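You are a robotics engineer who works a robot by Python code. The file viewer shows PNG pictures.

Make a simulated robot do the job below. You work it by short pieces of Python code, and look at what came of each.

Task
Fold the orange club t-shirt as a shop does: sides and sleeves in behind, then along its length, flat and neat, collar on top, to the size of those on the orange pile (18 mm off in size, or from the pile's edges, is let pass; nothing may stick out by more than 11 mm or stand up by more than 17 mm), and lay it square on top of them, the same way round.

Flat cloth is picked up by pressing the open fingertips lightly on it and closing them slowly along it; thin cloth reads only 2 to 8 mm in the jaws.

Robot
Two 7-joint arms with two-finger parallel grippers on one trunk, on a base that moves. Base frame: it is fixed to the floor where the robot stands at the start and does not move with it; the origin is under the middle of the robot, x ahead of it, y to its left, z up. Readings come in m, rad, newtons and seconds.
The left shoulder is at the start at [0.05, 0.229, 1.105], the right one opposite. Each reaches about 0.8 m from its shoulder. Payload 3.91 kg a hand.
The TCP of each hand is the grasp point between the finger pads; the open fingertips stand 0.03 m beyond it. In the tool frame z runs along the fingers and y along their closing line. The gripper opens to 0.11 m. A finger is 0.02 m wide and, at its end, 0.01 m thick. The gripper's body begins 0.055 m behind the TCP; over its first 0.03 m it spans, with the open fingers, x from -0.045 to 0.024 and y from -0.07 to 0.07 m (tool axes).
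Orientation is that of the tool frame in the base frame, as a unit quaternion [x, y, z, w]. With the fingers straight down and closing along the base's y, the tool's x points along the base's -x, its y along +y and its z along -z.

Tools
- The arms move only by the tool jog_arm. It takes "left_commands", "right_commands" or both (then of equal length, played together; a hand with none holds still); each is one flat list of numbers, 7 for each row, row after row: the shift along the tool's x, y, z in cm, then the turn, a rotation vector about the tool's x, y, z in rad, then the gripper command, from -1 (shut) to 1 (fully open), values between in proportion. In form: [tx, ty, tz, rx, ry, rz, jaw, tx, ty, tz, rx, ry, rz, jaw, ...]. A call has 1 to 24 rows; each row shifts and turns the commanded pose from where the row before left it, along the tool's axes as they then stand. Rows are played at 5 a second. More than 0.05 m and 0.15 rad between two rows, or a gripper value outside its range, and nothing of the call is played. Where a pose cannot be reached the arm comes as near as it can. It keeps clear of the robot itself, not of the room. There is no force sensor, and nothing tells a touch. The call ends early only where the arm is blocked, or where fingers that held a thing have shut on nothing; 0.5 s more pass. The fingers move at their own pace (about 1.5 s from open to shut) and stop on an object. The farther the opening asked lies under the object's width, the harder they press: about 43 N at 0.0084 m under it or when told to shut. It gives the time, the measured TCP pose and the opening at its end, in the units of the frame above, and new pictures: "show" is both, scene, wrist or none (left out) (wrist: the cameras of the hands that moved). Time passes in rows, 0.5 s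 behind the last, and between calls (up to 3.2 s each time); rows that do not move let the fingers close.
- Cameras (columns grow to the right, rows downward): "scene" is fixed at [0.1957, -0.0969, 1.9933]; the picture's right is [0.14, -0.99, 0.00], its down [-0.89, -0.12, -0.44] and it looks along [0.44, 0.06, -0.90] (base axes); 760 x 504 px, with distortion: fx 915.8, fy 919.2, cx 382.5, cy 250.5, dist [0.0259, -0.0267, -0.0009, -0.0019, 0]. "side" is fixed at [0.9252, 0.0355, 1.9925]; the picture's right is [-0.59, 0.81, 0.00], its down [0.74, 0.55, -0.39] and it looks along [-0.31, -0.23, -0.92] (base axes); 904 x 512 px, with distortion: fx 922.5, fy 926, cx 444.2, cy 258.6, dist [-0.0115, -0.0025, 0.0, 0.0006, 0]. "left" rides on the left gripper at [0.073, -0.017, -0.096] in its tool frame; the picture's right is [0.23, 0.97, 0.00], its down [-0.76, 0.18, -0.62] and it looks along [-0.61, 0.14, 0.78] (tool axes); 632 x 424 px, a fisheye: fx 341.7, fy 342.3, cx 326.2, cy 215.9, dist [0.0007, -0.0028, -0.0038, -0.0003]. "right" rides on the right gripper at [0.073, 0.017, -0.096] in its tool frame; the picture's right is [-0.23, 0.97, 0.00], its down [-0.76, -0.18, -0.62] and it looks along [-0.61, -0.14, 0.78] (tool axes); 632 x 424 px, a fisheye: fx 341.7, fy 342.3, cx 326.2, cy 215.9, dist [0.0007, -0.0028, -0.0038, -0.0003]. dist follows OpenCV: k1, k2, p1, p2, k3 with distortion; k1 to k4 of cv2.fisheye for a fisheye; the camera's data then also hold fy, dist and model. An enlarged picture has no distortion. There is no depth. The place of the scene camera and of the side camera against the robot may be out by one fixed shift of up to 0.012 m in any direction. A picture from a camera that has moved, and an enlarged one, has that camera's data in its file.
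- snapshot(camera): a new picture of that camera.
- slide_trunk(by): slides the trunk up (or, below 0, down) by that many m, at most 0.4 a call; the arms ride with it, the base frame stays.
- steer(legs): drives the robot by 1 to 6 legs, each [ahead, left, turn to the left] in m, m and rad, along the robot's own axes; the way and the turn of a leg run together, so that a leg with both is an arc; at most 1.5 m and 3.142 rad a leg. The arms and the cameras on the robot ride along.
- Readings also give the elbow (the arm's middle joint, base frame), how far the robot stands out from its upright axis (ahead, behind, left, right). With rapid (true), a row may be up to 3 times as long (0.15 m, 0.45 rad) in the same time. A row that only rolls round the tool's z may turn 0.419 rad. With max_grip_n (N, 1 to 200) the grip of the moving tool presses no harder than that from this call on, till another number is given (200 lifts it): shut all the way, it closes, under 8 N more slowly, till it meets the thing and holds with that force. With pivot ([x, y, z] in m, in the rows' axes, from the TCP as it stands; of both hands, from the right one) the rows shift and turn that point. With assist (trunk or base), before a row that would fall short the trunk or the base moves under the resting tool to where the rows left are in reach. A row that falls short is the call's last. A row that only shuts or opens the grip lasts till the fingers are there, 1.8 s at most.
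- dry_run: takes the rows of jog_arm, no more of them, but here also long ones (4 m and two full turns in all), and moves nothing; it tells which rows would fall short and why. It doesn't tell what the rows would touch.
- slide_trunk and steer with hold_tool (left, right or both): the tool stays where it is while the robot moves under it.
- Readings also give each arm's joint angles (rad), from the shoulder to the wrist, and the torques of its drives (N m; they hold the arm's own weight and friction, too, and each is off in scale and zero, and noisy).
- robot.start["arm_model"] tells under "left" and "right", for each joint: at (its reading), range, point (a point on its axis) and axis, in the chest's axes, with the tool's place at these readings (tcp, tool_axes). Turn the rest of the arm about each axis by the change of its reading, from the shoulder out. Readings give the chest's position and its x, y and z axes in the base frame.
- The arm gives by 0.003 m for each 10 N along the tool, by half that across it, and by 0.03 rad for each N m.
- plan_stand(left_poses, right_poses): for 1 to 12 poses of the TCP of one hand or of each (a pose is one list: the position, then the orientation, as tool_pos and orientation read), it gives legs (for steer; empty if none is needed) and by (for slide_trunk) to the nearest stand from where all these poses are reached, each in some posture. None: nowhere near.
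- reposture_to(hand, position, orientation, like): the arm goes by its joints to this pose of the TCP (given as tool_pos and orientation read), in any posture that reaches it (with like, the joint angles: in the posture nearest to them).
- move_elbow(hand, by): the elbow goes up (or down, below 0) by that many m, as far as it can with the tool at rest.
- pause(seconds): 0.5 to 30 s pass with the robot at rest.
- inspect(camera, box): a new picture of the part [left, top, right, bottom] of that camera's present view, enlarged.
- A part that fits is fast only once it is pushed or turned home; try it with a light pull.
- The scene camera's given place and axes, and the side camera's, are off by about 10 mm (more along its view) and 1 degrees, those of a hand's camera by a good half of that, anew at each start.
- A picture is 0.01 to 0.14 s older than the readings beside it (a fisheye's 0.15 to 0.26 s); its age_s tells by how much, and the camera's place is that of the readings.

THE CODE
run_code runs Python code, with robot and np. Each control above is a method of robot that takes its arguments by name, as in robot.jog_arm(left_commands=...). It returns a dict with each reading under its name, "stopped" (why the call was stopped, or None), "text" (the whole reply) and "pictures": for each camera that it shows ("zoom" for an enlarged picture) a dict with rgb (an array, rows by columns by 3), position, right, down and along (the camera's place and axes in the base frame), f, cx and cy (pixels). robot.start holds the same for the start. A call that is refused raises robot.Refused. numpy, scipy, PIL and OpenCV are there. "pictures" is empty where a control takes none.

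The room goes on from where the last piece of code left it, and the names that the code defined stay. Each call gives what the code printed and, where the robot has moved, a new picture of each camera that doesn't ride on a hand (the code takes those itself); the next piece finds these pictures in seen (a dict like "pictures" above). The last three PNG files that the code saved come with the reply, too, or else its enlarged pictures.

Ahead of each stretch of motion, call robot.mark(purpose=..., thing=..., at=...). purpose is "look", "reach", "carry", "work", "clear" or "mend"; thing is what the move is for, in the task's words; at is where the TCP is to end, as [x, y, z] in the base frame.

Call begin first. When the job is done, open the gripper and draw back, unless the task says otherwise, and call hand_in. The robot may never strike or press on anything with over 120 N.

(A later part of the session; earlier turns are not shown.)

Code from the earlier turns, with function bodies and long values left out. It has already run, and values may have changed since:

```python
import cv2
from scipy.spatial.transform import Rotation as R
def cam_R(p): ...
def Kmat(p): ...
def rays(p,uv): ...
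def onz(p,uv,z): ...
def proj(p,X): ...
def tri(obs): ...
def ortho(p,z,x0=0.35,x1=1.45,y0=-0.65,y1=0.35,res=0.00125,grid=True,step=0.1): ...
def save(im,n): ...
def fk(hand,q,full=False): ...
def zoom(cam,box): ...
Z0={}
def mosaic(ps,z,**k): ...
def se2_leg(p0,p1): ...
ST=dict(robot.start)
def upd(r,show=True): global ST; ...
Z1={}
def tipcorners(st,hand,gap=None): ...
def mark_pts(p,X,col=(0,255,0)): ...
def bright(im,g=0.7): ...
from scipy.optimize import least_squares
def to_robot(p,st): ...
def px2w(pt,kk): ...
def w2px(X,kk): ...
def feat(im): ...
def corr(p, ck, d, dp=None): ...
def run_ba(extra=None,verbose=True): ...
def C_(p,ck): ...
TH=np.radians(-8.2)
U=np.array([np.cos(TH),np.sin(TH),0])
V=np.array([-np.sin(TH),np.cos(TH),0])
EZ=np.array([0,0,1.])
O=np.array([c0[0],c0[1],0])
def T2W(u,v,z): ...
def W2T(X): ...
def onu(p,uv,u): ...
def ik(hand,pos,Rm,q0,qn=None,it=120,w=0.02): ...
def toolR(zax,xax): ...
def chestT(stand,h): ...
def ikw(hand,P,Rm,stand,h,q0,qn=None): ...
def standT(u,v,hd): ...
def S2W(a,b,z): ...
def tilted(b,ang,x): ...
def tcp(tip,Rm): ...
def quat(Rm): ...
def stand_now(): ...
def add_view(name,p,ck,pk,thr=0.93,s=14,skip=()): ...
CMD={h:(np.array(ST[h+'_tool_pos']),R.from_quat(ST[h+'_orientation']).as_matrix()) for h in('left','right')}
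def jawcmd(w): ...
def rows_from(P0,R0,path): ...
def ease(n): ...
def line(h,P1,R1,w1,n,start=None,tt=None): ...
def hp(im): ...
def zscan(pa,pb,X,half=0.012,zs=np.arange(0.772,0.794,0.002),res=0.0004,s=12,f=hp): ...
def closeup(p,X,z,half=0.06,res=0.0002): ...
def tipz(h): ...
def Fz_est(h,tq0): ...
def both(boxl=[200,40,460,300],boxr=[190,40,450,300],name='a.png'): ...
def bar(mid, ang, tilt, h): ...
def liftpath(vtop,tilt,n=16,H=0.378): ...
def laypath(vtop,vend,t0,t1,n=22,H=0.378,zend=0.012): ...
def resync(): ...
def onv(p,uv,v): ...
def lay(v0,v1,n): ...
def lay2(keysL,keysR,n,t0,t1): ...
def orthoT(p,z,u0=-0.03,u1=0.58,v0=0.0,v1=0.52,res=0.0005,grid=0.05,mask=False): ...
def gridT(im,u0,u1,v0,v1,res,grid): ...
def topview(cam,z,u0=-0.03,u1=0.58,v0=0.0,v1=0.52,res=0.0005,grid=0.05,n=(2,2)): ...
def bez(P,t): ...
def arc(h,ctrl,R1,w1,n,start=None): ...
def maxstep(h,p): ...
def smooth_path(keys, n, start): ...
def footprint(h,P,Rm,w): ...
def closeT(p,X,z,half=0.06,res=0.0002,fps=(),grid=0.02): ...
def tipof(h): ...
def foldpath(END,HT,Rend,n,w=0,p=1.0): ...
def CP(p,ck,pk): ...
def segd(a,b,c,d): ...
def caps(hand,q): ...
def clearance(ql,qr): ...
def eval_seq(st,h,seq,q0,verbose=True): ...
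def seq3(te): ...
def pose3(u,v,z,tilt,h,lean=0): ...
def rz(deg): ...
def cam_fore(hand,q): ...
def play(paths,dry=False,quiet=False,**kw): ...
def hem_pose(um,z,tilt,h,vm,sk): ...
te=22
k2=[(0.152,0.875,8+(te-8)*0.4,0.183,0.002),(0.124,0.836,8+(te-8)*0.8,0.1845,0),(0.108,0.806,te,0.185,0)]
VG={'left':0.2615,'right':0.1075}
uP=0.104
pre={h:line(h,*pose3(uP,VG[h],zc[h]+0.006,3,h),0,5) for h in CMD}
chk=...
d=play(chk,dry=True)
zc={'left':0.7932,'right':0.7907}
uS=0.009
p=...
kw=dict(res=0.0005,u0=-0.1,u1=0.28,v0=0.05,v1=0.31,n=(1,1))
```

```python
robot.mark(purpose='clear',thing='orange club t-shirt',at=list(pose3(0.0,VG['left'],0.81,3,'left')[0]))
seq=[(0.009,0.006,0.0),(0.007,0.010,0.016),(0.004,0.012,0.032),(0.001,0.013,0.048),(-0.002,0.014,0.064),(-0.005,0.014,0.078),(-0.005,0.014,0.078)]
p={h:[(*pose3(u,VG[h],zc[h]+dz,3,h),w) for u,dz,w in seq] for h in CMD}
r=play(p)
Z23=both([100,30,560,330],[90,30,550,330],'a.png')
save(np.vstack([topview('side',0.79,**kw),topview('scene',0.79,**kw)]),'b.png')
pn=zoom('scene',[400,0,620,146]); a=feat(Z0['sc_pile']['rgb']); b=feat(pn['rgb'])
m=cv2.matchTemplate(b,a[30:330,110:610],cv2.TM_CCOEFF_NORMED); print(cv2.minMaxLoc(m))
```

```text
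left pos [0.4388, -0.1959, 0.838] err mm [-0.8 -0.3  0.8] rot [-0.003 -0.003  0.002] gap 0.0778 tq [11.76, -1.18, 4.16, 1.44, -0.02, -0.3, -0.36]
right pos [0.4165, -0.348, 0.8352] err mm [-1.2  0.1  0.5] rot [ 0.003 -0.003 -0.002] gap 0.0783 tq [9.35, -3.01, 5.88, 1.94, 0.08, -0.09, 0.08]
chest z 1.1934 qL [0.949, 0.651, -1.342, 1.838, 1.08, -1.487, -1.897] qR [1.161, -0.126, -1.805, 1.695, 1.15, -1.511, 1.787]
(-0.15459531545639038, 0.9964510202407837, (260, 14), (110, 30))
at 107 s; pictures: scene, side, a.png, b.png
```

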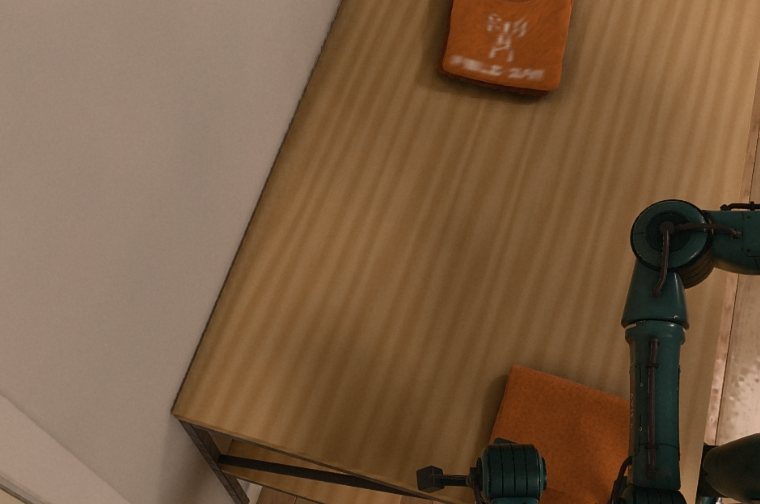

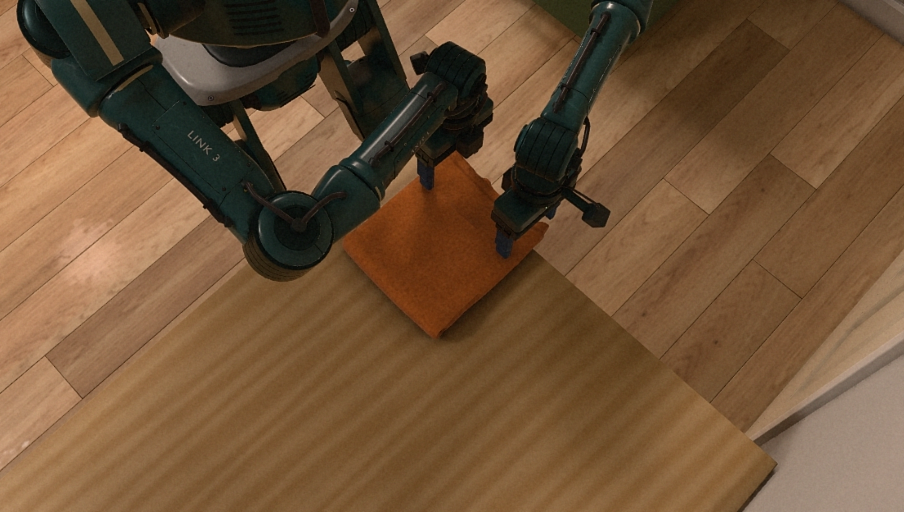

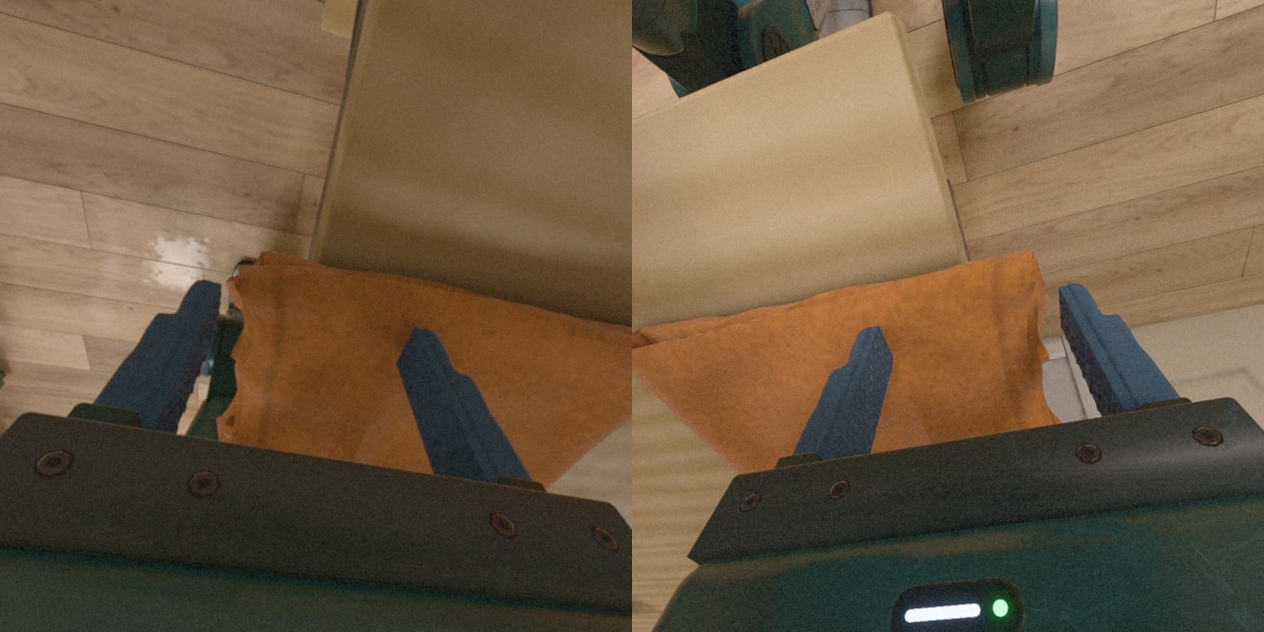

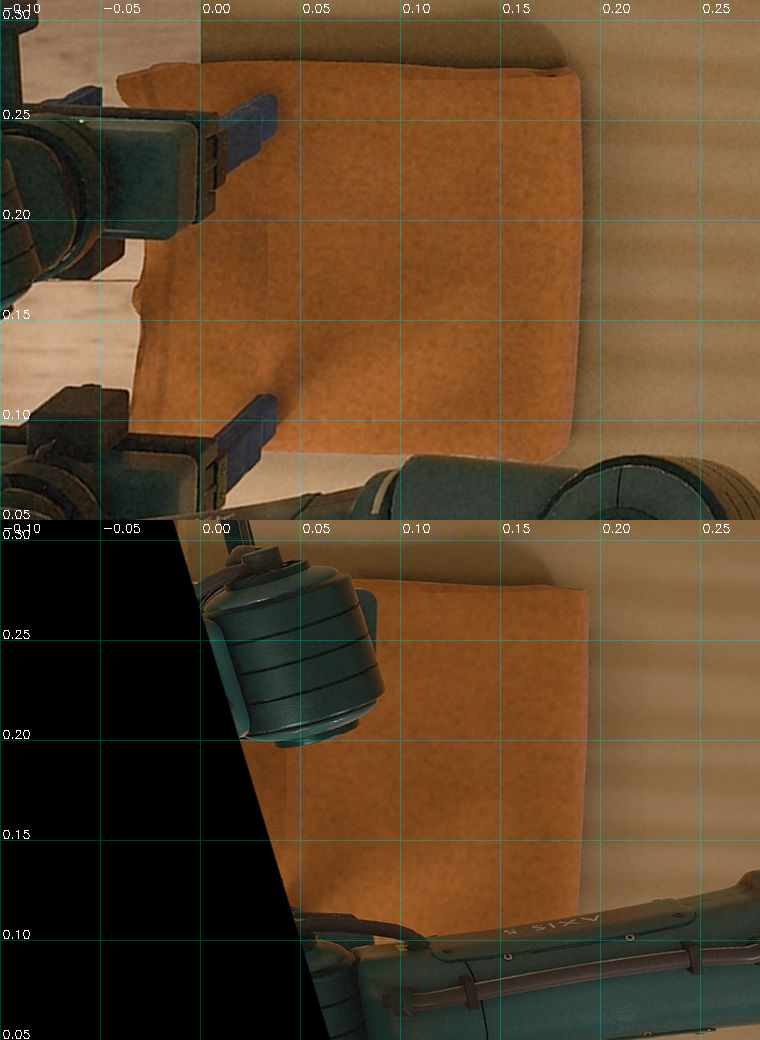

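```python
LEAN=18
print(pose3(0,0.1,0.8,70,'left',LEAN)[1][:,2]@V,pose3(0,0.1,0.8,70,'right',LEAN)[1][:,2]@V)
VG4={'left':0.263,'right':0.107}
def both4(u,z,t,lean=LEAN): return {h:pose3(u,VG4[h],z,t,h,lean) for h in VG4}
seq4=[both4(-0.07,0.80,50),both4(-0.03,0.76,78),both4(-0.006,0.785,72),both4(0.03,0.92,45),both4(0.07,1.055,15)]
q0={h:np.array(ST[h+'_joint angles']) for h in CMD}
for (u,v,hd,hh) in ((-0.38,-0.1,-60,1.194),(-0.34,-0.2,-45,1.194),(-0.30,-0.25,-35,1.194),(-0.40,-0.17,-50,1.194)):
    print(u,v,hd,hh); eval_seq(standT(u,v,hd),hh,seq4,q0)
```

```text
0.2839429227024808 0.2839429227024808
-0.38 -0.1 -60 1.194
 l [ 0.05  0.67 -0.76  2.06 -0.19 -0.96 -0.88] e0.000 r [ 1.18 -0.08 -2.19  1.8   0.35 -1.8   1.04] e0.000 [0.059 0.019]
 l [-0.25  0.08 -0.21  1.61 -0.37  0.03 -1.24] e0.000 r [ 0.7  -0.02 -2.05  1.34 -0.46 -1.88  0.64] e0.000 [0.059 0.045]
 l [-0.17  0.13 -0.3   1.72 -0.27 -0.25 -1.32] e0.000 r [ 0.61  0.13 -1.75  1.52 -0.61 -1.75  0.42] e0.000 [0.06  0.055]
 l [ 0.4   0.3  -0.59  2.    0.06 -1.43 -1.31] e0.000 r [ 0.83  0.28 -1.32  2.03  0.05 -1.84  0.15] e0.000 [0.059 0.105]
 l [ 1.32  0.26 -1.    1.49  0.82 -1.94 -1.17] e0.000 r [ 1.29  0.39 -1.03  1.86  1.07 -1.81  0.17] e0.000 [0.059 0.214]
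-0.34 -0.2 -45 1.194
 l [ 0.24  0.61 -0.71  1.83  0.25 -0.74 -1.35] e0.000 r [ 1.17 -0.16 -2.1   1.57  0.51 -1.82  1.08] e0.000 [0.059 0.072]
 l [ 0.12  0.38 -0.6   1.38  0.26  0.09 -1.5 ] e0.000 r [ 0.73 -0.19 -2.01  1.06 -0.22 -1.92  0.73] e0.000 [0.059 0.07 ]
 l [ 0.17  0.35 -0.58  1.48  0.27 -0.17 -1.55] e0.000 r [ 0.67 -0.02 -1.72  1.3  -0.44 -1.88  0.52] e0.000 [0.059 0.08 ]
 l [ 0.63  0.35 -0.72  1.76  0.37 -1.21 -1.44] e0.000 r [ 0.9   0.22 -1.33  1.88  0.09 -1.97  0.33] e0.000 [0.059 0.13 ]
 l [ 1.33  0.09 -0.94  1.21  0.74 -1.79 -1.53] e0.000 r [ 1.33  0.42 -1.07  1.83  1.04 -1.84  0.38] e0.000 [0.059 0.217]
-0.3 -0.25 -35 1.194
 l [ 0.42  0.58 -0.82  1.66  0.53 -0.65 -1.62] e0.000 r [ 1.16 -0.19 -2.06  1.43  0.6  -1.84  1.12] e0.000 [0.059 0.101]
 l [ 0.45  0.47 -1.02  1.18  0.52  0.23 -1.48] e0.000 r [ 0.74 -0.26 -1.98  0.88 -0.11 -1.94  0.78] e0.000 [0.058 0.068]
 l [ 0.47  0.45 -0.95  1.3   0.52 -0.03 -1.53] e0.000 r [ 0.71 -0.08 -1.7   1.17 -0.33 -1.95  0.6 ] e0.000 [0.058 0.087]
 l [ 0.82  0.37 -0.92  1.59  0.58 -1.05 -1.5 ] e0.000 r [ 1.14  0.23 -1.55  1.82  0.39 -1.99  0.68] e0.006 [0.058 0.15 ]
 l [ 1.4  -0.01 -0.99  1.03  0.8  -1.67 -1.69] e0.000 r [ 1.42  0.5  -1.19  1.85  1.11 -1.82  0.58] e0.000 [0.058 0.204]
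-0.4 -0.17 -50 1.194
 l [ 0.27  0.52 -0.74  1.79  0.11 -0.82 -1.23] e0.000 r [ 1.2  -0.03 -2.11  1.66  0.42 -1.74  1.01] e0.000 [0.059 0.083]
 l [ 0.1   0.21 -0.46  1.34  0.06  0.04 -1.46] e0.000 r [ 0.78 -0.06 -2.01  1.17 -0.29 -1.84  0.71] e0.000 [0.059 0.092]
 l [ 0.15  0.19 -0.47  1.43  0.09 -0.22 -1.51] e0.000 r [ 0.72  0.09 -1.73  1.38 -0.44 -1.77  0.51] e0.000 [0.06  0.093]
 l [ 0.63  0.23 -0.68  1.67  0.24 -1.25 -1.42] e0.000 r [ 0.94  0.32 -1.32  1.89  0.15 -1.82  0.26] e0.000 [0.059 0.151]
 l [ 1.35 -0.02 -0.87  1.03  0.62 -1.78 -1.54] e0.000 r [ 1.3   0.44 -1.01  1.73  1.03 -1.79  0.17] e0.000 [0.059 0.202]
at 107 s; pictures: none, as the robot has not moved
```

```python
LN={'left':18,'right':28}
def both4(u,z,t): return {h:pose3(u,VG4[h],z,t,h,LN[h]) for h in VG4}
seq4=[both4(-0.07,0.80,50),both4(-0.03,0.76,78),both4(-0.006,0.785,72),both4(0.03,0.92,45),both4(0.07,1.055,15)]
for (u,v,hd,hh) in ((-0.40,-0.12,-58,1.194),(-0.42,-0.08,-66,1.194),(-0.37,-0.17,-50,1.194)):
    print(u,v,hd,hh); _,_,qs=eval_seq(standT(u,v,hd),hh,seq4,q0)
PA=np.radians(5.3); Up=np.cos(PA)*U+np.sin(PA)*V; Vp=np.cross(EZ,Up)
def pose5(c,z,tilt,h,half=0.078):
    x=Vp if h=='left' else -Vp
    Rm=tilted(Up,tilt,x); Rm=R.from_rotvec(Rm[:,1]*np.radians(LN[h])*(1 if h=='left' else -1)).as_matrix()@Rm
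    return tcp(c+x*half+EZ*z,Rm),Rm
C5=T2W(0.62,0.403,0)
seq5=[{h:pose5(C5+Up*s,z,t,h) for h in VG4} for s,z,t in ((-0.01,1.05,0),(0.10,0.93,-20),(0.20,0.828,-38),(0.26,0.87,-38))]
for (u,v,hd,hh) in ((0.80,-0.16,-10,1.194),(0.74,-0.16,-20,1.194),(0.70,-0.18,-30,1.194)):
    print(u,v,hd,hh); eval_seq(standT(u,v,hd),hh,seq5,qs[-1])
```

```text
-0.4 -0.12 -58 1.194
 l [ 0.13  0.6  -0.73  1.97 -0.1  -0.92 -0.99] e0.000 r [ 1.15  0.06 -2.17  1.85  0.11 -1.67  0.98] e0.000 [0.077 0.041]
 l [-0.13  0.11 -0.26  1.52 -0.25  0.01 -1.31] e0.000 r [ 0.73  0.09 -2.02  1.4  -0.58 -1.71  0.64] e0.000 [0.077 0.056]
 l [-0.06  0.14 -0.33  1.62 -0.18 -0.26 -1.37] e0.000 r [ 0.65  0.24 -1.75  1.57 -0.65 -1.57  0.46] e0.000 [0.077 0.065]
 l [ 0.48  0.27 -0.61  1.88  0.11 -1.37 -1.34] e0.000 r [ 0.84  0.42 -1.32  2.06  0.06 -1.59  0.17] e0.000 [0.077 0.121]
 l [ 1.3   0.15 -0.92  1.32  0.7  -1.91 -1.32] e0.000 r [ 1.16  0.46 -0.91  1.89  0.98 -1.67  0.07] e0.000 [0.076 0.224]
-0.42 -0.08 -66 1.194
 l [ 0.1   0.66 -0.79  2.04 -0.24 -1.04 -0.77] e0.000 r [ 1.15  0.11 -2.18  1.89  0.02 -1.58  0.9 ] e0.000 [0.077 0.041]
 l [ 0.19  0.6  -1.07  1.59 -1.2  -0.78  0.3 ] e0.000 r [ 0.72  0.14 -2.02  1.44 -0.67 -1.59  0.61] e0.000 [0.077 0.081]
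 l [ 0.36  0.65 -1.18  1.69 -0.84 -0.84  0.04] e0.000 r [ 0.66  0.27 -1.76  1.6  -0.69 -1.44  0.43] e0.000 [0.077 0.083]
 l [ 0.86  0.64 -1.15  1.96  0.28 -1.37 -0.71] e0.000 r [ 0.86  0.43 -1.33  2.04  0.11 -1.47  0.1 ] e0.000 [0.077 0.126]
 l [ 1.44  0.33 -1.18  1.43  0.97 -1.84 -1.06] e0.000 r [ 1.17  0.4  -0.91  1.81  1.02 -1.63 -0.06] e0.000 [0.076 0.229]
-0.37 -0.17 -50 1.194
 l [ 0.19  0.59 -0.7   1.88  0.1  -0.81 -1.22] e0.000 r [ 1.16 -0.01 -2.15  1.76  0.23 -1.74  1.06] e0.000 [0.077 0.048]
 l [ 0.02  0.27 -0.45  1.43  0.07  0.04 -1.44] e0.000 r [ 0.73  0.   -2.02  1.3  -0.46 -1.8   0.68] e0.000 [0.077 0.079]
 l [ 0.08  0.26 -0.46  1.53  0.1  -0.22 -1.5 ] e0.000 r [ 0.66  0.16 -1.74  1.49 -0.59 -1.68  0.49] e0.000 [0.077 0.082]
 l [ 0.57  0.31 -0.67  1.79  0.26 -1.27 -1.41] e0.000 r [ 0.83  0.37 -1.31  2.03  0.01 -1.72  0.25] e0.000 [0.077 0.119]
 l [ 1.32  0.09 -0.92  1.23  0.7  -1.83 -1.46] e0.000 r [ 1.16  0.48 -0.92  1.93  0.94 -1.72  0.22] e0.000 [0.076 0.217]
0.8 -0.16 -10 1.194
 l [ 1.33  0.73 -0.97  1.42  1.07 -1.75 -2.36] e0.000 r [ 1.61 -0.38 -1.43  1.04  1.08 -1.54  1.25] e0.096 [0.03  0.145]
 l [ 1.27  0.28 -1.23  1.07  0.74 -1.74 -2.26] e0.000 r [ 1.09  0.04 -1.3   1.57  0.76 -1.3   1.24] e0.000 [0.018 0.169]
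 l [ 1.22 -0.38 -1.41  0.07  0.52 -1.49 -2.37] e0.055 r [ 0.72  0.36 -1.09  1.56  0.93 -0.84  0.82] e0.000 [0.027 0.129]
 l [ 1.29 -0.38 -1.38  0.07  0.5  -1.58 -2.37] e0.121 r [ 0.69  0.46 -0.9   1.65  1.05 -0.99  0.7 ] e0.000 [0.022 0.135]
0.74 -0.16 -20 1.194
 l [ 1.28  0.89 -0.95  1.59  1.11 -1.8  -2.18] e0.000 r [ 1.61 -0.38 -1.43  1.13  1.1  -1.5   1.17] e0.091 [0.042 0.145]
 l [ 1.27  0.41 -1.25  1.18  0.8  -1.8  -2.11] e0.000 r [ 1.09  0.   -1.29  1.53  0.84 -1.25  1.06] e0.000 [0.032 0.168]
 l [ 1.21 -0.19 -1.42  0.3   0.58 -1.64 -2.24] e0.054 r [ 0.73  0.24 -1.02  1.4   1.09 -0.92  0.51] e0.000 [0.029 0.161]
 l [ 1.29 -0.26 -1.4   0.3   0.56 -1.73 -2.25] e0.090 r [ 0.73  0.3  -0.83  1.46  1.15 -1.09  0.41] e0.000 [0.019 0.156]
0.7 -0.18 -30 1.194
 l [ 1.22  1.05 -0.88  1.63  1.12 -1.81 -2.12] e0.000 r [ 1.67 -0.38 -1.48  1.04  1.21 -1.38  1.03] e0.156 [0.049 0.144]
 l [ 1.24  0.55 -1.2   1.2   0.81 -1.82 -2.07] e0.000 r [ 1.13 -0.15 -1.3   1.3   0.97 -1.16  0.82] e0.000 [0.037 0.16 ]
 l [ 1.22 -0.05 -1.38  0.3   0.6  -1.66 -2.22] e0.056 r [ 0.81 -0.01 -0.95  1.05  1.19 -1.    0.19] e0.000 [0.03 0.14]
 l [ 1.3  -0.12 -1.37  0.3   0.58 -1.74 -2.23] e0.093 r [ 0.85  0.04 -0.78  1.08  1.19 -1.17  0.12] e0.000 [0.022 0.156]
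at 107 s; pictures: none, as the robot has not moved
```

```python
print('cabinet',W2T(onz(C_(Z1['sd'],'side'),[(611,62),(675,3),(540,3)],0)))
p={h:line(h,CMD[h][0]+EZ*0.04-U*0.008,CMD[h][1],0.078,4) for h in CMD}
stC=standT(-0.385,-0.13,-56)
robot.mark(purpose='reach',thing='orange club t-shirt',at=list(pose3(-0.006,VG4['left'],0.785,72,'left',LN['left'])[0]))
play(p)
r=upd(robot.steer(legs=[se2_leg(np.array(ST['robot x, y, heading']),stC)]),False); print(r['stopped'],r['robot x, y, heading'],stC,r['text'][-100:]); resync()
print([W2T(tipof(h)) for h in CMD])
Z24={c:robot.snapshot(camera=c)['pictures'][c] for c in ('left','right')}; ST24=dict(ST)
save(bright(np.hstack([Z24['left']['rgb'],Z24['right']['rgb']])),'a.png')
kw=dict(res=0.0004,u0=-0.08,u1=0.24,v0=0.06,v1=0.30,n=(1,1))
save(np.vstack([topview('side',0.79,**kw),topview('scene',0.79,**kw)]),'b.png')
```

```text
cabinet [[-0.8048 -0.1054  0.    ]
 [-1.0591 -0.1051 -0.    ]
 [-0.8133 -0.356   0.    ]]
left pos [0.4307, -0.1946, 0.878] err mm [-1.  -0.1  0.8] rot [-0.003 -0.003  0.002] gap 0.0778 tq [12.31, -1.74, 4.55, 1.16, 0.0, -0.21, -0.31]
right pos [0.4091, -0.3467, 0.8753] err mm [-0.7  0.2  0.6] rot [ 0.004 -0.005 -0.002] gap 0.0783 tq [9.9, -2.13, 5.89, 1.9, 0.01, -0.03, 0.03]
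chest z 1.1934 qL [1.004, 0.691, -1.297, 1.911, 1.152, -1.562, -1.883] qR [1.211, -0.147, -1.726, 1.733, 1.211, -1.588, 1.808]
None [0.0197, -0.5452, 0.463] [ 0.0092 -0.5292  0.4503] , 1.1933]
chest axes: [[0.8945, 0.4471, 0.0001], [-0.4471, 0.8945, -0.0008], [-0.0005, 0.0007, 1.0]]
[array([[-0.1159,  0.1977,  0.8478]]), array([[-0.2296,  0.0939,  0.8452]])]
at 112 s; pictures: scene, side, a.png, b.png
```

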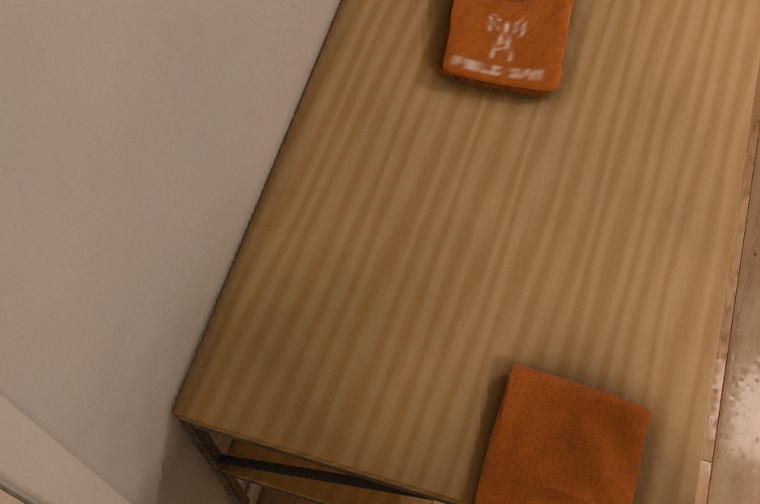

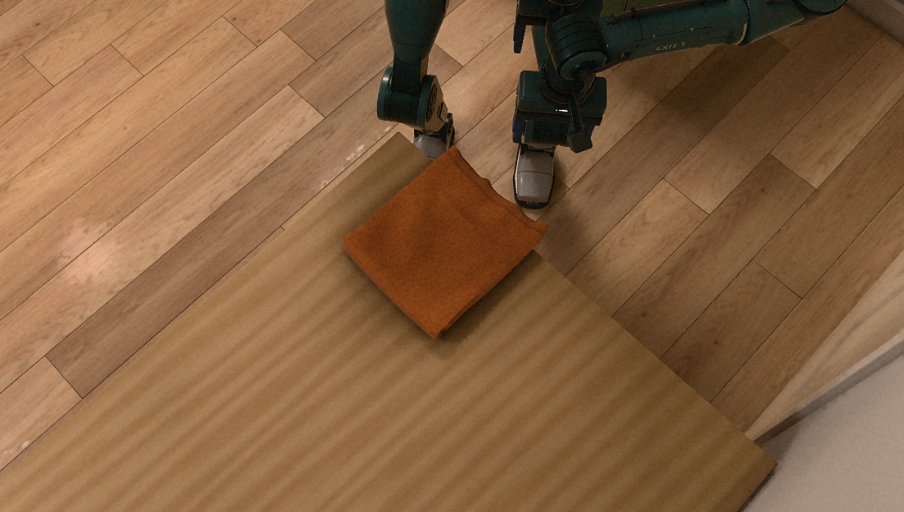

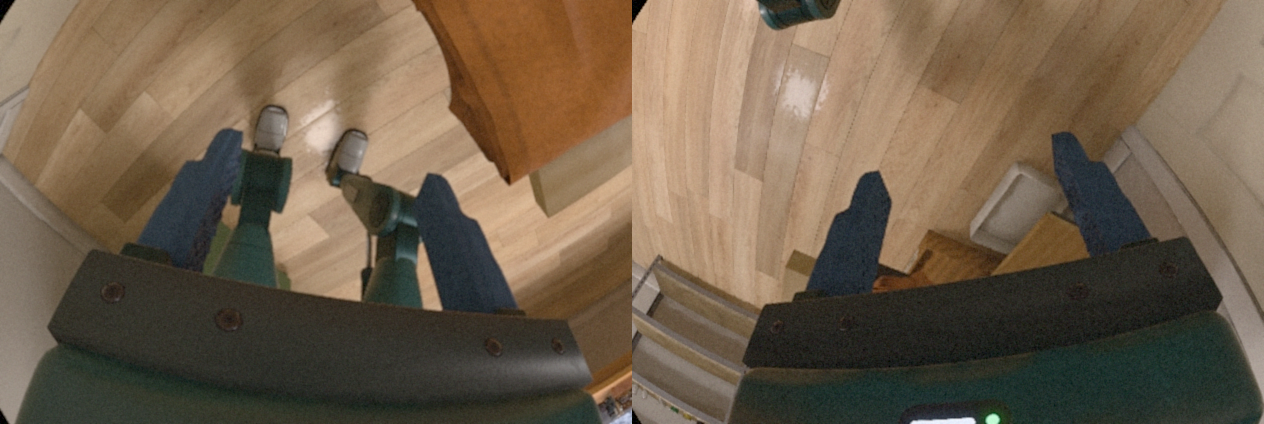

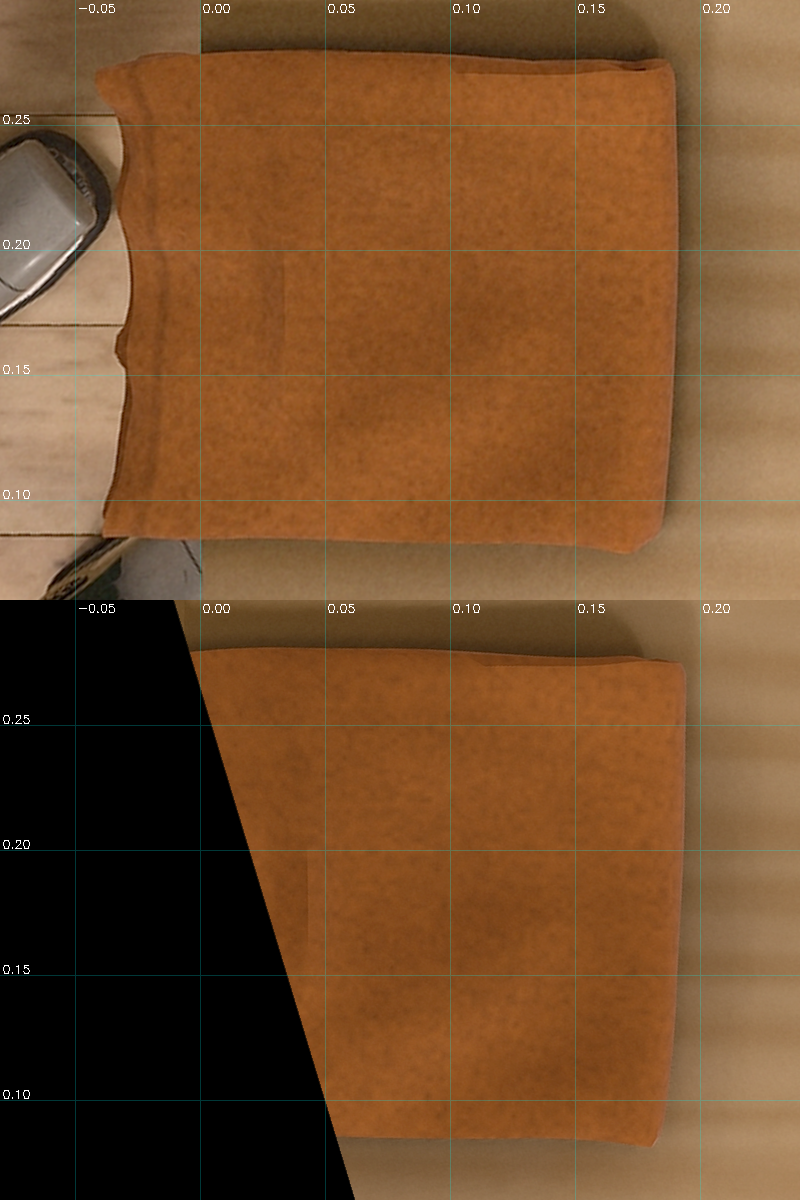

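```python
VG4={'left':0.263,'right':0.107}
def pre4(h,back,z,t):
    P,Rm=pose3(-0.006,VG4[h],z,t,h,LN[h]); d=Rm[:,2].copy(); d[2]=0; d/=np.linalg.norm(d); return P-back*d,Rm
p={h:smooth_path([(*pre4(h,0.085,0.778,76),0.078)],18,(*CMD[h],0.078)) for h in CMD}
print([maxstep(h,p[h]) for h in p])
for h in p: print(h,np.round([W2T(footprint(h,*x)[k])[:,0].max() for x in p[h] for k in (0,1)],3).max())
d=play({h:p[h]+[(*pre4(h,0.03,0.765,78),0.078),(*pre4(h,0,0.785,72),0.02)] for h in p},dry=True)
if 'every row' in d['text']:
    robot.mark(purpose='reach',thing='orange club t-shirt',at=list(pre4('left',0,0.785,72)[0]))
    r=play(p,show='wrist'); Z25=dict(r['pictures']); ST25=dict(ST)
    save(bright(np.hstack([Z25['left']['rgb'],Z25['right']['rgb']])),'a.png')
    Z25.update(both([150,60,480,330],[160,60,490,330],'b.png'))
```

```text
[(np.float64(0.718313365217788), np.float64(0.11931046888265666)), (np.float64(1.1589258723735019), np.float64(0.1265579153284615))]
left -0.059
right -0.065
right hand would fall short: row 17, 18 (row 17: joint 3, 6 at its end (1 is at the shoulder); short by 0.005 m and 0.07 rad; another posture of the arm reaches the last pose; with assist the robot looks for a place from which the rows are in reach)
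at 112 s; pictures: scene, side
```

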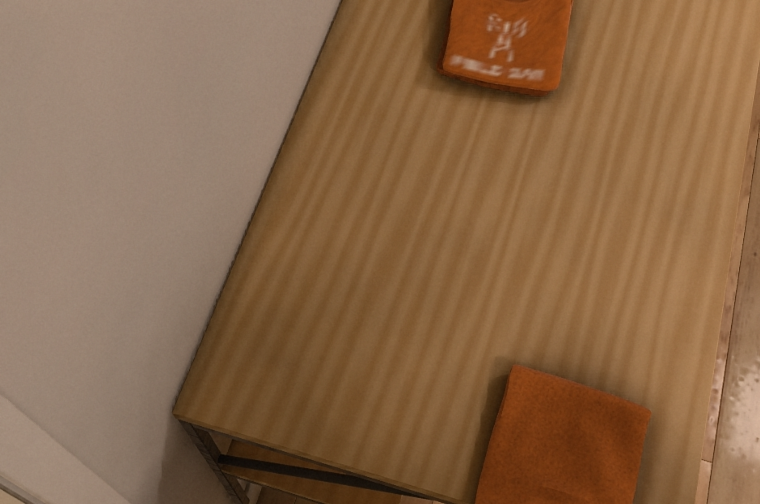

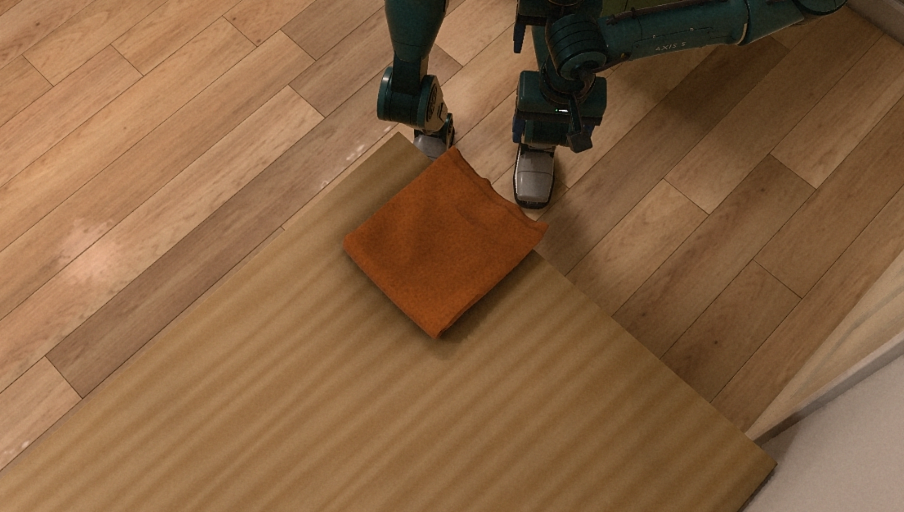

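```python
print(W2T(np.array(ST['robot x, y, heading'][:2])),np.degrees(ST['robot x, y, heading'][2]-TH)-90, ST['right_joint angles'],ST['left_joint angles'])
def family(h,P,Rm):
    out=[]
    for q3 in np.arange(-2.4,0.7,0.3):
        qn=np.array([0.5,0.3,q3,1.6,-0.5,-1.4,0.5*(1 if h=='right' else -1)])
        c,Rz=chestT(*stand_now()); q=qn.copy()
        def f(x):
            pp,Ro=fk(h,np.r_[x[:2],q3,x[2:]]); return np.r_[pp-Rz.T@(P-c),0.2*R.from_matrix(Rz.T@Rm@Ro.T).as_rotvec()]
        s=least_squares(f,np.r_[q[:2],q[3:]])
        if s.cost<1e-8: out.append(np.r_[s.x[:2],q3,s.x[2:]])
    return np.array(out)
for back,z,t in ((0.085,0.778,76),(0.06,0.78,68),(0.0,0.785,72)):
    print(back,z,t); print(np.round(family('right',*pre4('right',back,z,t)),2))
for back,z,t in ((0.065,0.78,70),(0.06,0.78,66),(0.07,0.785,62)):
    p={h:smooth_path([(*pre4(h,back,z,t),0.078)],18,(*CMD[h],0.078)) for h in CMD}
    print(back,z,t,end=' '); d=play({h:p[h]+[(*pre4(h,0.03,0.765,76),0.078),(*pre4(h,0,0.77,76),0.078),(*pre4(h,0,0.785,72),0.02)] for h in p},dry=True)
```

```text
[[-0.3724 -0.1443  0.    ]] -55.27205408544288 [1.208, -0.141, -1.724, 1.733, 1.213, -1.585, 1.803] [1.004, 0.691, -1.297, 1.911, 1.152, -1.562, -1.883]
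0.085 0.778 76
[[ 0.92 -0.16 -2.4   1.54 -0.09 -2.05  0.95]
 [ 0.69  0.03 -2.1   1.54 -0.53 -1.96  0.63]
 [ 0.45  0.12 -1.8   1.54 -0.87 -1.78  0.41]
 [ 0.2   0.14 -1.5   1.54 -1.14 -1.57  0.27]
 [-0.05  0.09 -1.2   1.54 -1.4  -1.32  0.19]
 [-0.29 -0.05 -0.9   1.54 -1.68 -1.03  0.18]
 [-0.51 -0.28 -0.6   1.54 -2.09 -0.72  0.31]
 [-0.67 -0.59 -0.3   1.54 -2.86 -0.5   0.8 ]
 [-0.74 -0.91 -0.    1.54 -0.63  0.56 -1.68]
 [-0.67 -1.14  0.3   1.54 -1.07  0.73 -1.42]
 [-0.51 -1.26  0.6   1.54 -1.27  0.86 -1.34]]
0.06 0.78 68
[[ 1.07 -0.14 -2.4   1.64  0.07 -1.93  1.07]
 [ 0.82  0.06 -2.1   1.64 -0.34 -1.88  0.72]
 [ 0.56  0.17 -1.8   1.64 -0.66 -1.74  0.47]
 [ 0.3   0.19 -1.5   1.64 -0.92 -1.55  0.28]
 [ 0.04  0.13 -1.2   1.64 -1.15 -1.31  0.14]
 [-0.22 -0.02 -0.9   1.64 -1.39 -1.03  0.04]
 [-0.45 -0.27 -0.6   1.64 -1.71 -0.67  0.03]
 [-0.64 -0.62 -0.3   1.64 -2.44 -0.32  0.44]
 [-0.72 -0.98 -0.    1.64 -0.82  0.34 -1.48]
 [-0.64 -1.22  0.3   1.64 -1.29  0.56 -1.2 ]
 [-0.45 -1.33  0.6   1.64 -1.45  0.68 -1.16]]
0.0 0.785 72
[[ 1.13 -0.11 -2.4   1.53  0.06 -1.81  1.02]
 [ 0.91  0.06 -2.1   1.53 -0.3  -1.77  0.73]
 [ 0.67  0.16 -1.8   1.53 -0.6  -1.66  0.49]
 [ 0.43  0.18 -1.5   1.53 -0.86 -1.49  0.31]
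 [ 0.19  0.12 -1.2   1.53 -1.09 -1.29  0.16]
 [-0.04 -0.01 -0.9   1.53 -1.32 -1.03  0.05]
 [-0.24 -0.23 -0.6   1.53 -1.61 -0.72  0.01]
 [-1.77 -2.08 -0.3   1.53 -1.97  1.2  -1.32]
 [-0.46 -0.83 -0.    1.53 -0.19  0.26 -2.01]
 [-0.4  -1.06  0.3   1.53 -1.03  0.4  -1.39]
 [-0.24 -1.2   0.6   1.53 -1.3   0.54 -1.26]]
0.065 0.78 70 every row is in reach
0.06 0.78 66 every row is in reach
0.07 0.785 62 every row is in reach
at 112 s; pictures: scene, side
```

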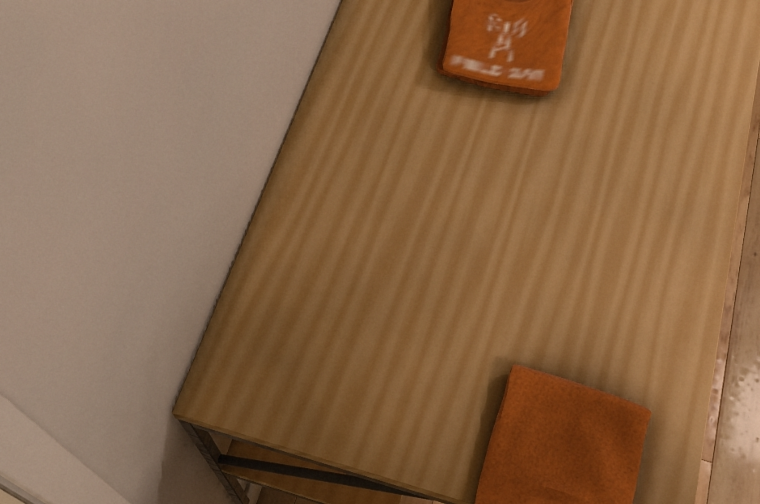

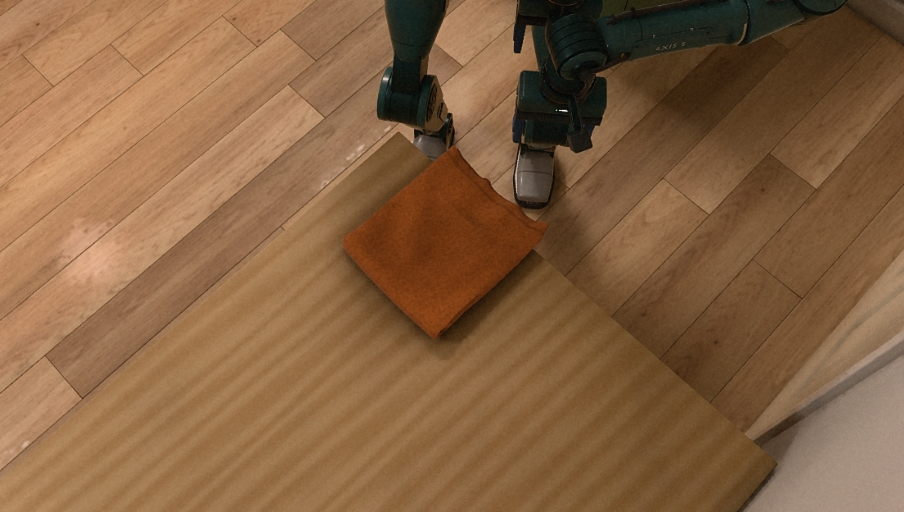

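```python
p={h:smooth_path([(*pre4(h,0.07,0.782,66),0.078)],18,(*CMD[h],0.078)) for h in CMD}
d=play(p,dry=True)
if 'every row' in d['text']:
    robot.mark(purpose='reach',thing='orange club t-shirt',at=list(pre4('left',0,0.785,72)[0]))
    r=play(p,show='wrist'); Z25=dict(r['pictures']); ST25=dict(ST)
    save(bright(np.hstack([Z25['left']['rgb'],Z25['right']['rgb']])),'a.png')
    Z25.update(both([150,60,480,330],[160,60,490,330],'b.png'))
```

```text
every row is in reach
left pos [0.3445, -0.2118, 0.7935] err mm [ 0.3 -0.9 -0.1] rot [0.005 0.003 0.003] gap 0.0778 tq [5.83, 0.93, 1.01, 5.28, -0.41, -0.02, -0.45]
right pos [0.3267, -0.384, 0.793] err mm [ 0.4 -1.2  0.2] rot [-0.001 -0.003  0.002] gap 0.0783 tq [8.52, -2.33, 3.82, 2.3, -0.59, -0.83, 0.02]
chest z 1.1926 qL [-0.07, 0.599, -0.682, 1.871, -0.581, -0.497, -0.6] qR [1.107, -0.168, -2.436, 1.693, 0.148, -1.937, 1.14]
at 116 s; pictures: scene, side, a.png, b.png
```

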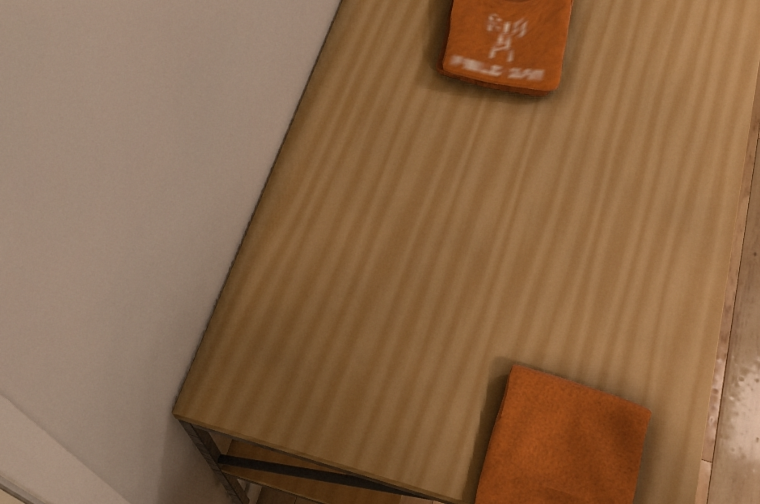

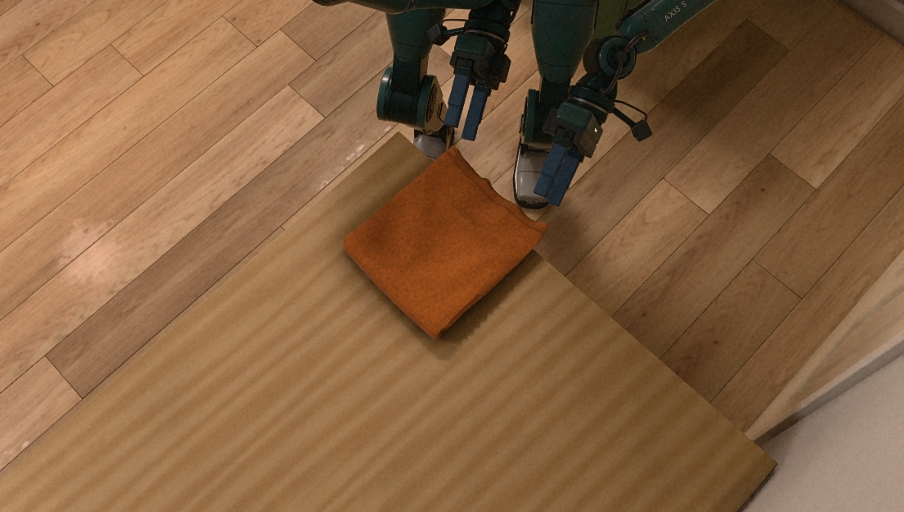

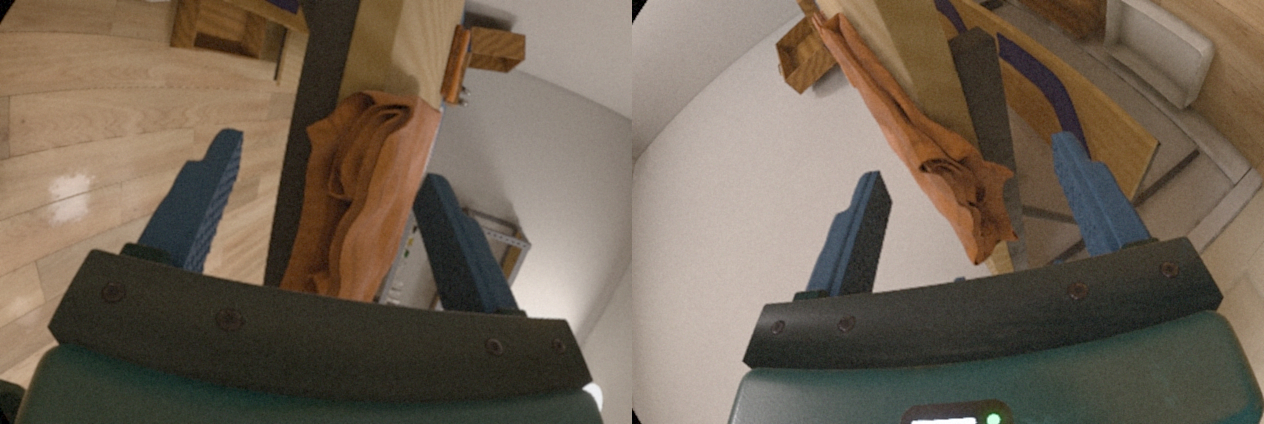

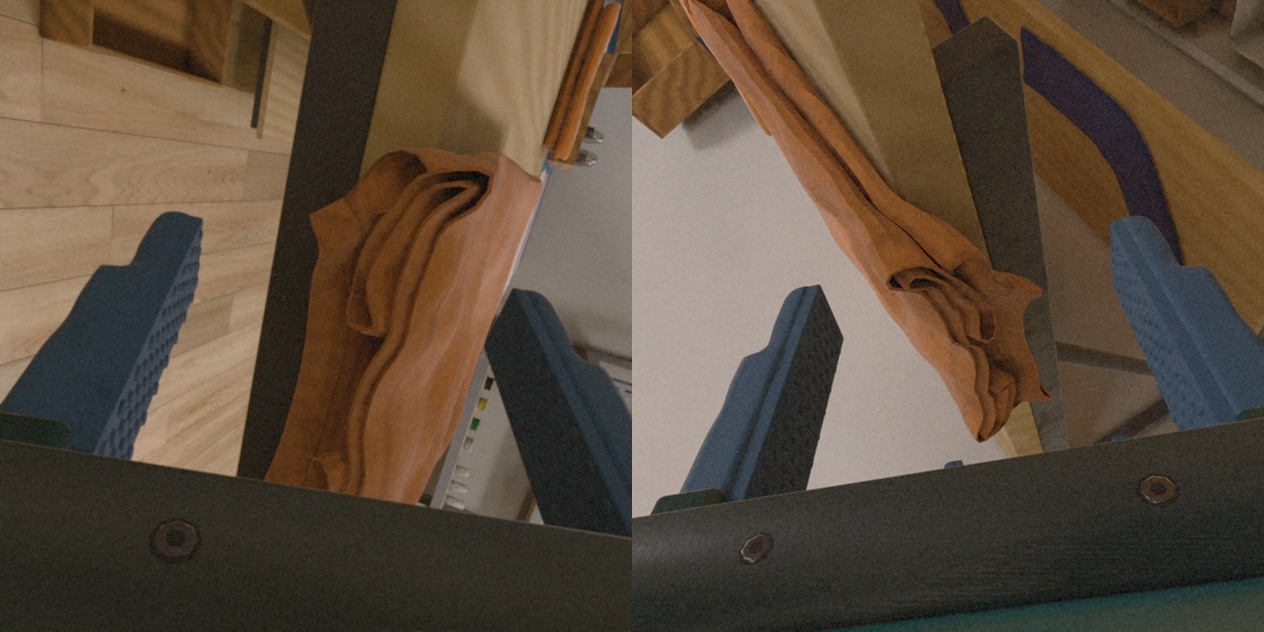

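```python
l25,r25=C_(Z25['l'],'left'),C_(Z25['r'],'right')
for n,a,b in [('far collar tip',(310,215),(416,398)),('far hem corner',(490,175),(350,440))]:
    X,e=tri([(l25,a),(r25,b)]); print(n,W2T(X),e)
def sideview(p,v,u0=-0.09,u1=0.05,z0=0.72,z1=0.83,res=0.0002):
    nu=int(round((u1-u0)/res)); nz=int(round((z1-z0)/res)); uu,zz=np.meshgrid(u0+res*np.arange(nu),z1-res*np.arange(nz))
    P=O+uu[...,None]*U+v*V+zz[...,None]*EZ; uv=proj(p,P.reshape(-1,3)).reshape(nz,nu,2).astype(np.float32)
    return gridT(bright(cv2.remap(p['rgb'],uv[...,0],uv[...,1],cv2.INTER_CUBIC),0.6),u0,u1,z0,z1,res,0.01)
zl=C_(zoom('left',[270,50,450,230]),'left'); zr=C_(zoom('right',[240,90,420,270]),'right')
print(W2T(l25['position']),W2T(r25['position']))
save(np.vstack([np.hstack([sideview(zl,0.276),sideview(zl,0.25)]),np.hstack([sideview(zr,0.092),sideview(zr,0.138)])]),'a.png')
save(bright(np.hstack([np.rot90(zl['rgb'],1),np.rot90(zr['rgb'],-1)]),0.6),'b.png')
```

```text
far collar tip [[-0.0485  0.2522  0.7557]] [0.001198587123640333, 0.0011985871236402466]
far hem corner [[-0.0416  0.2742  0.8017]] [0.001900482359401456, 0.0019004823594016792]
[[-0.2053  0.2717  0.8188]] [[-0.1488 -0.0567  0.8026]]
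at 116 s; pictures: a.png, b.png
```

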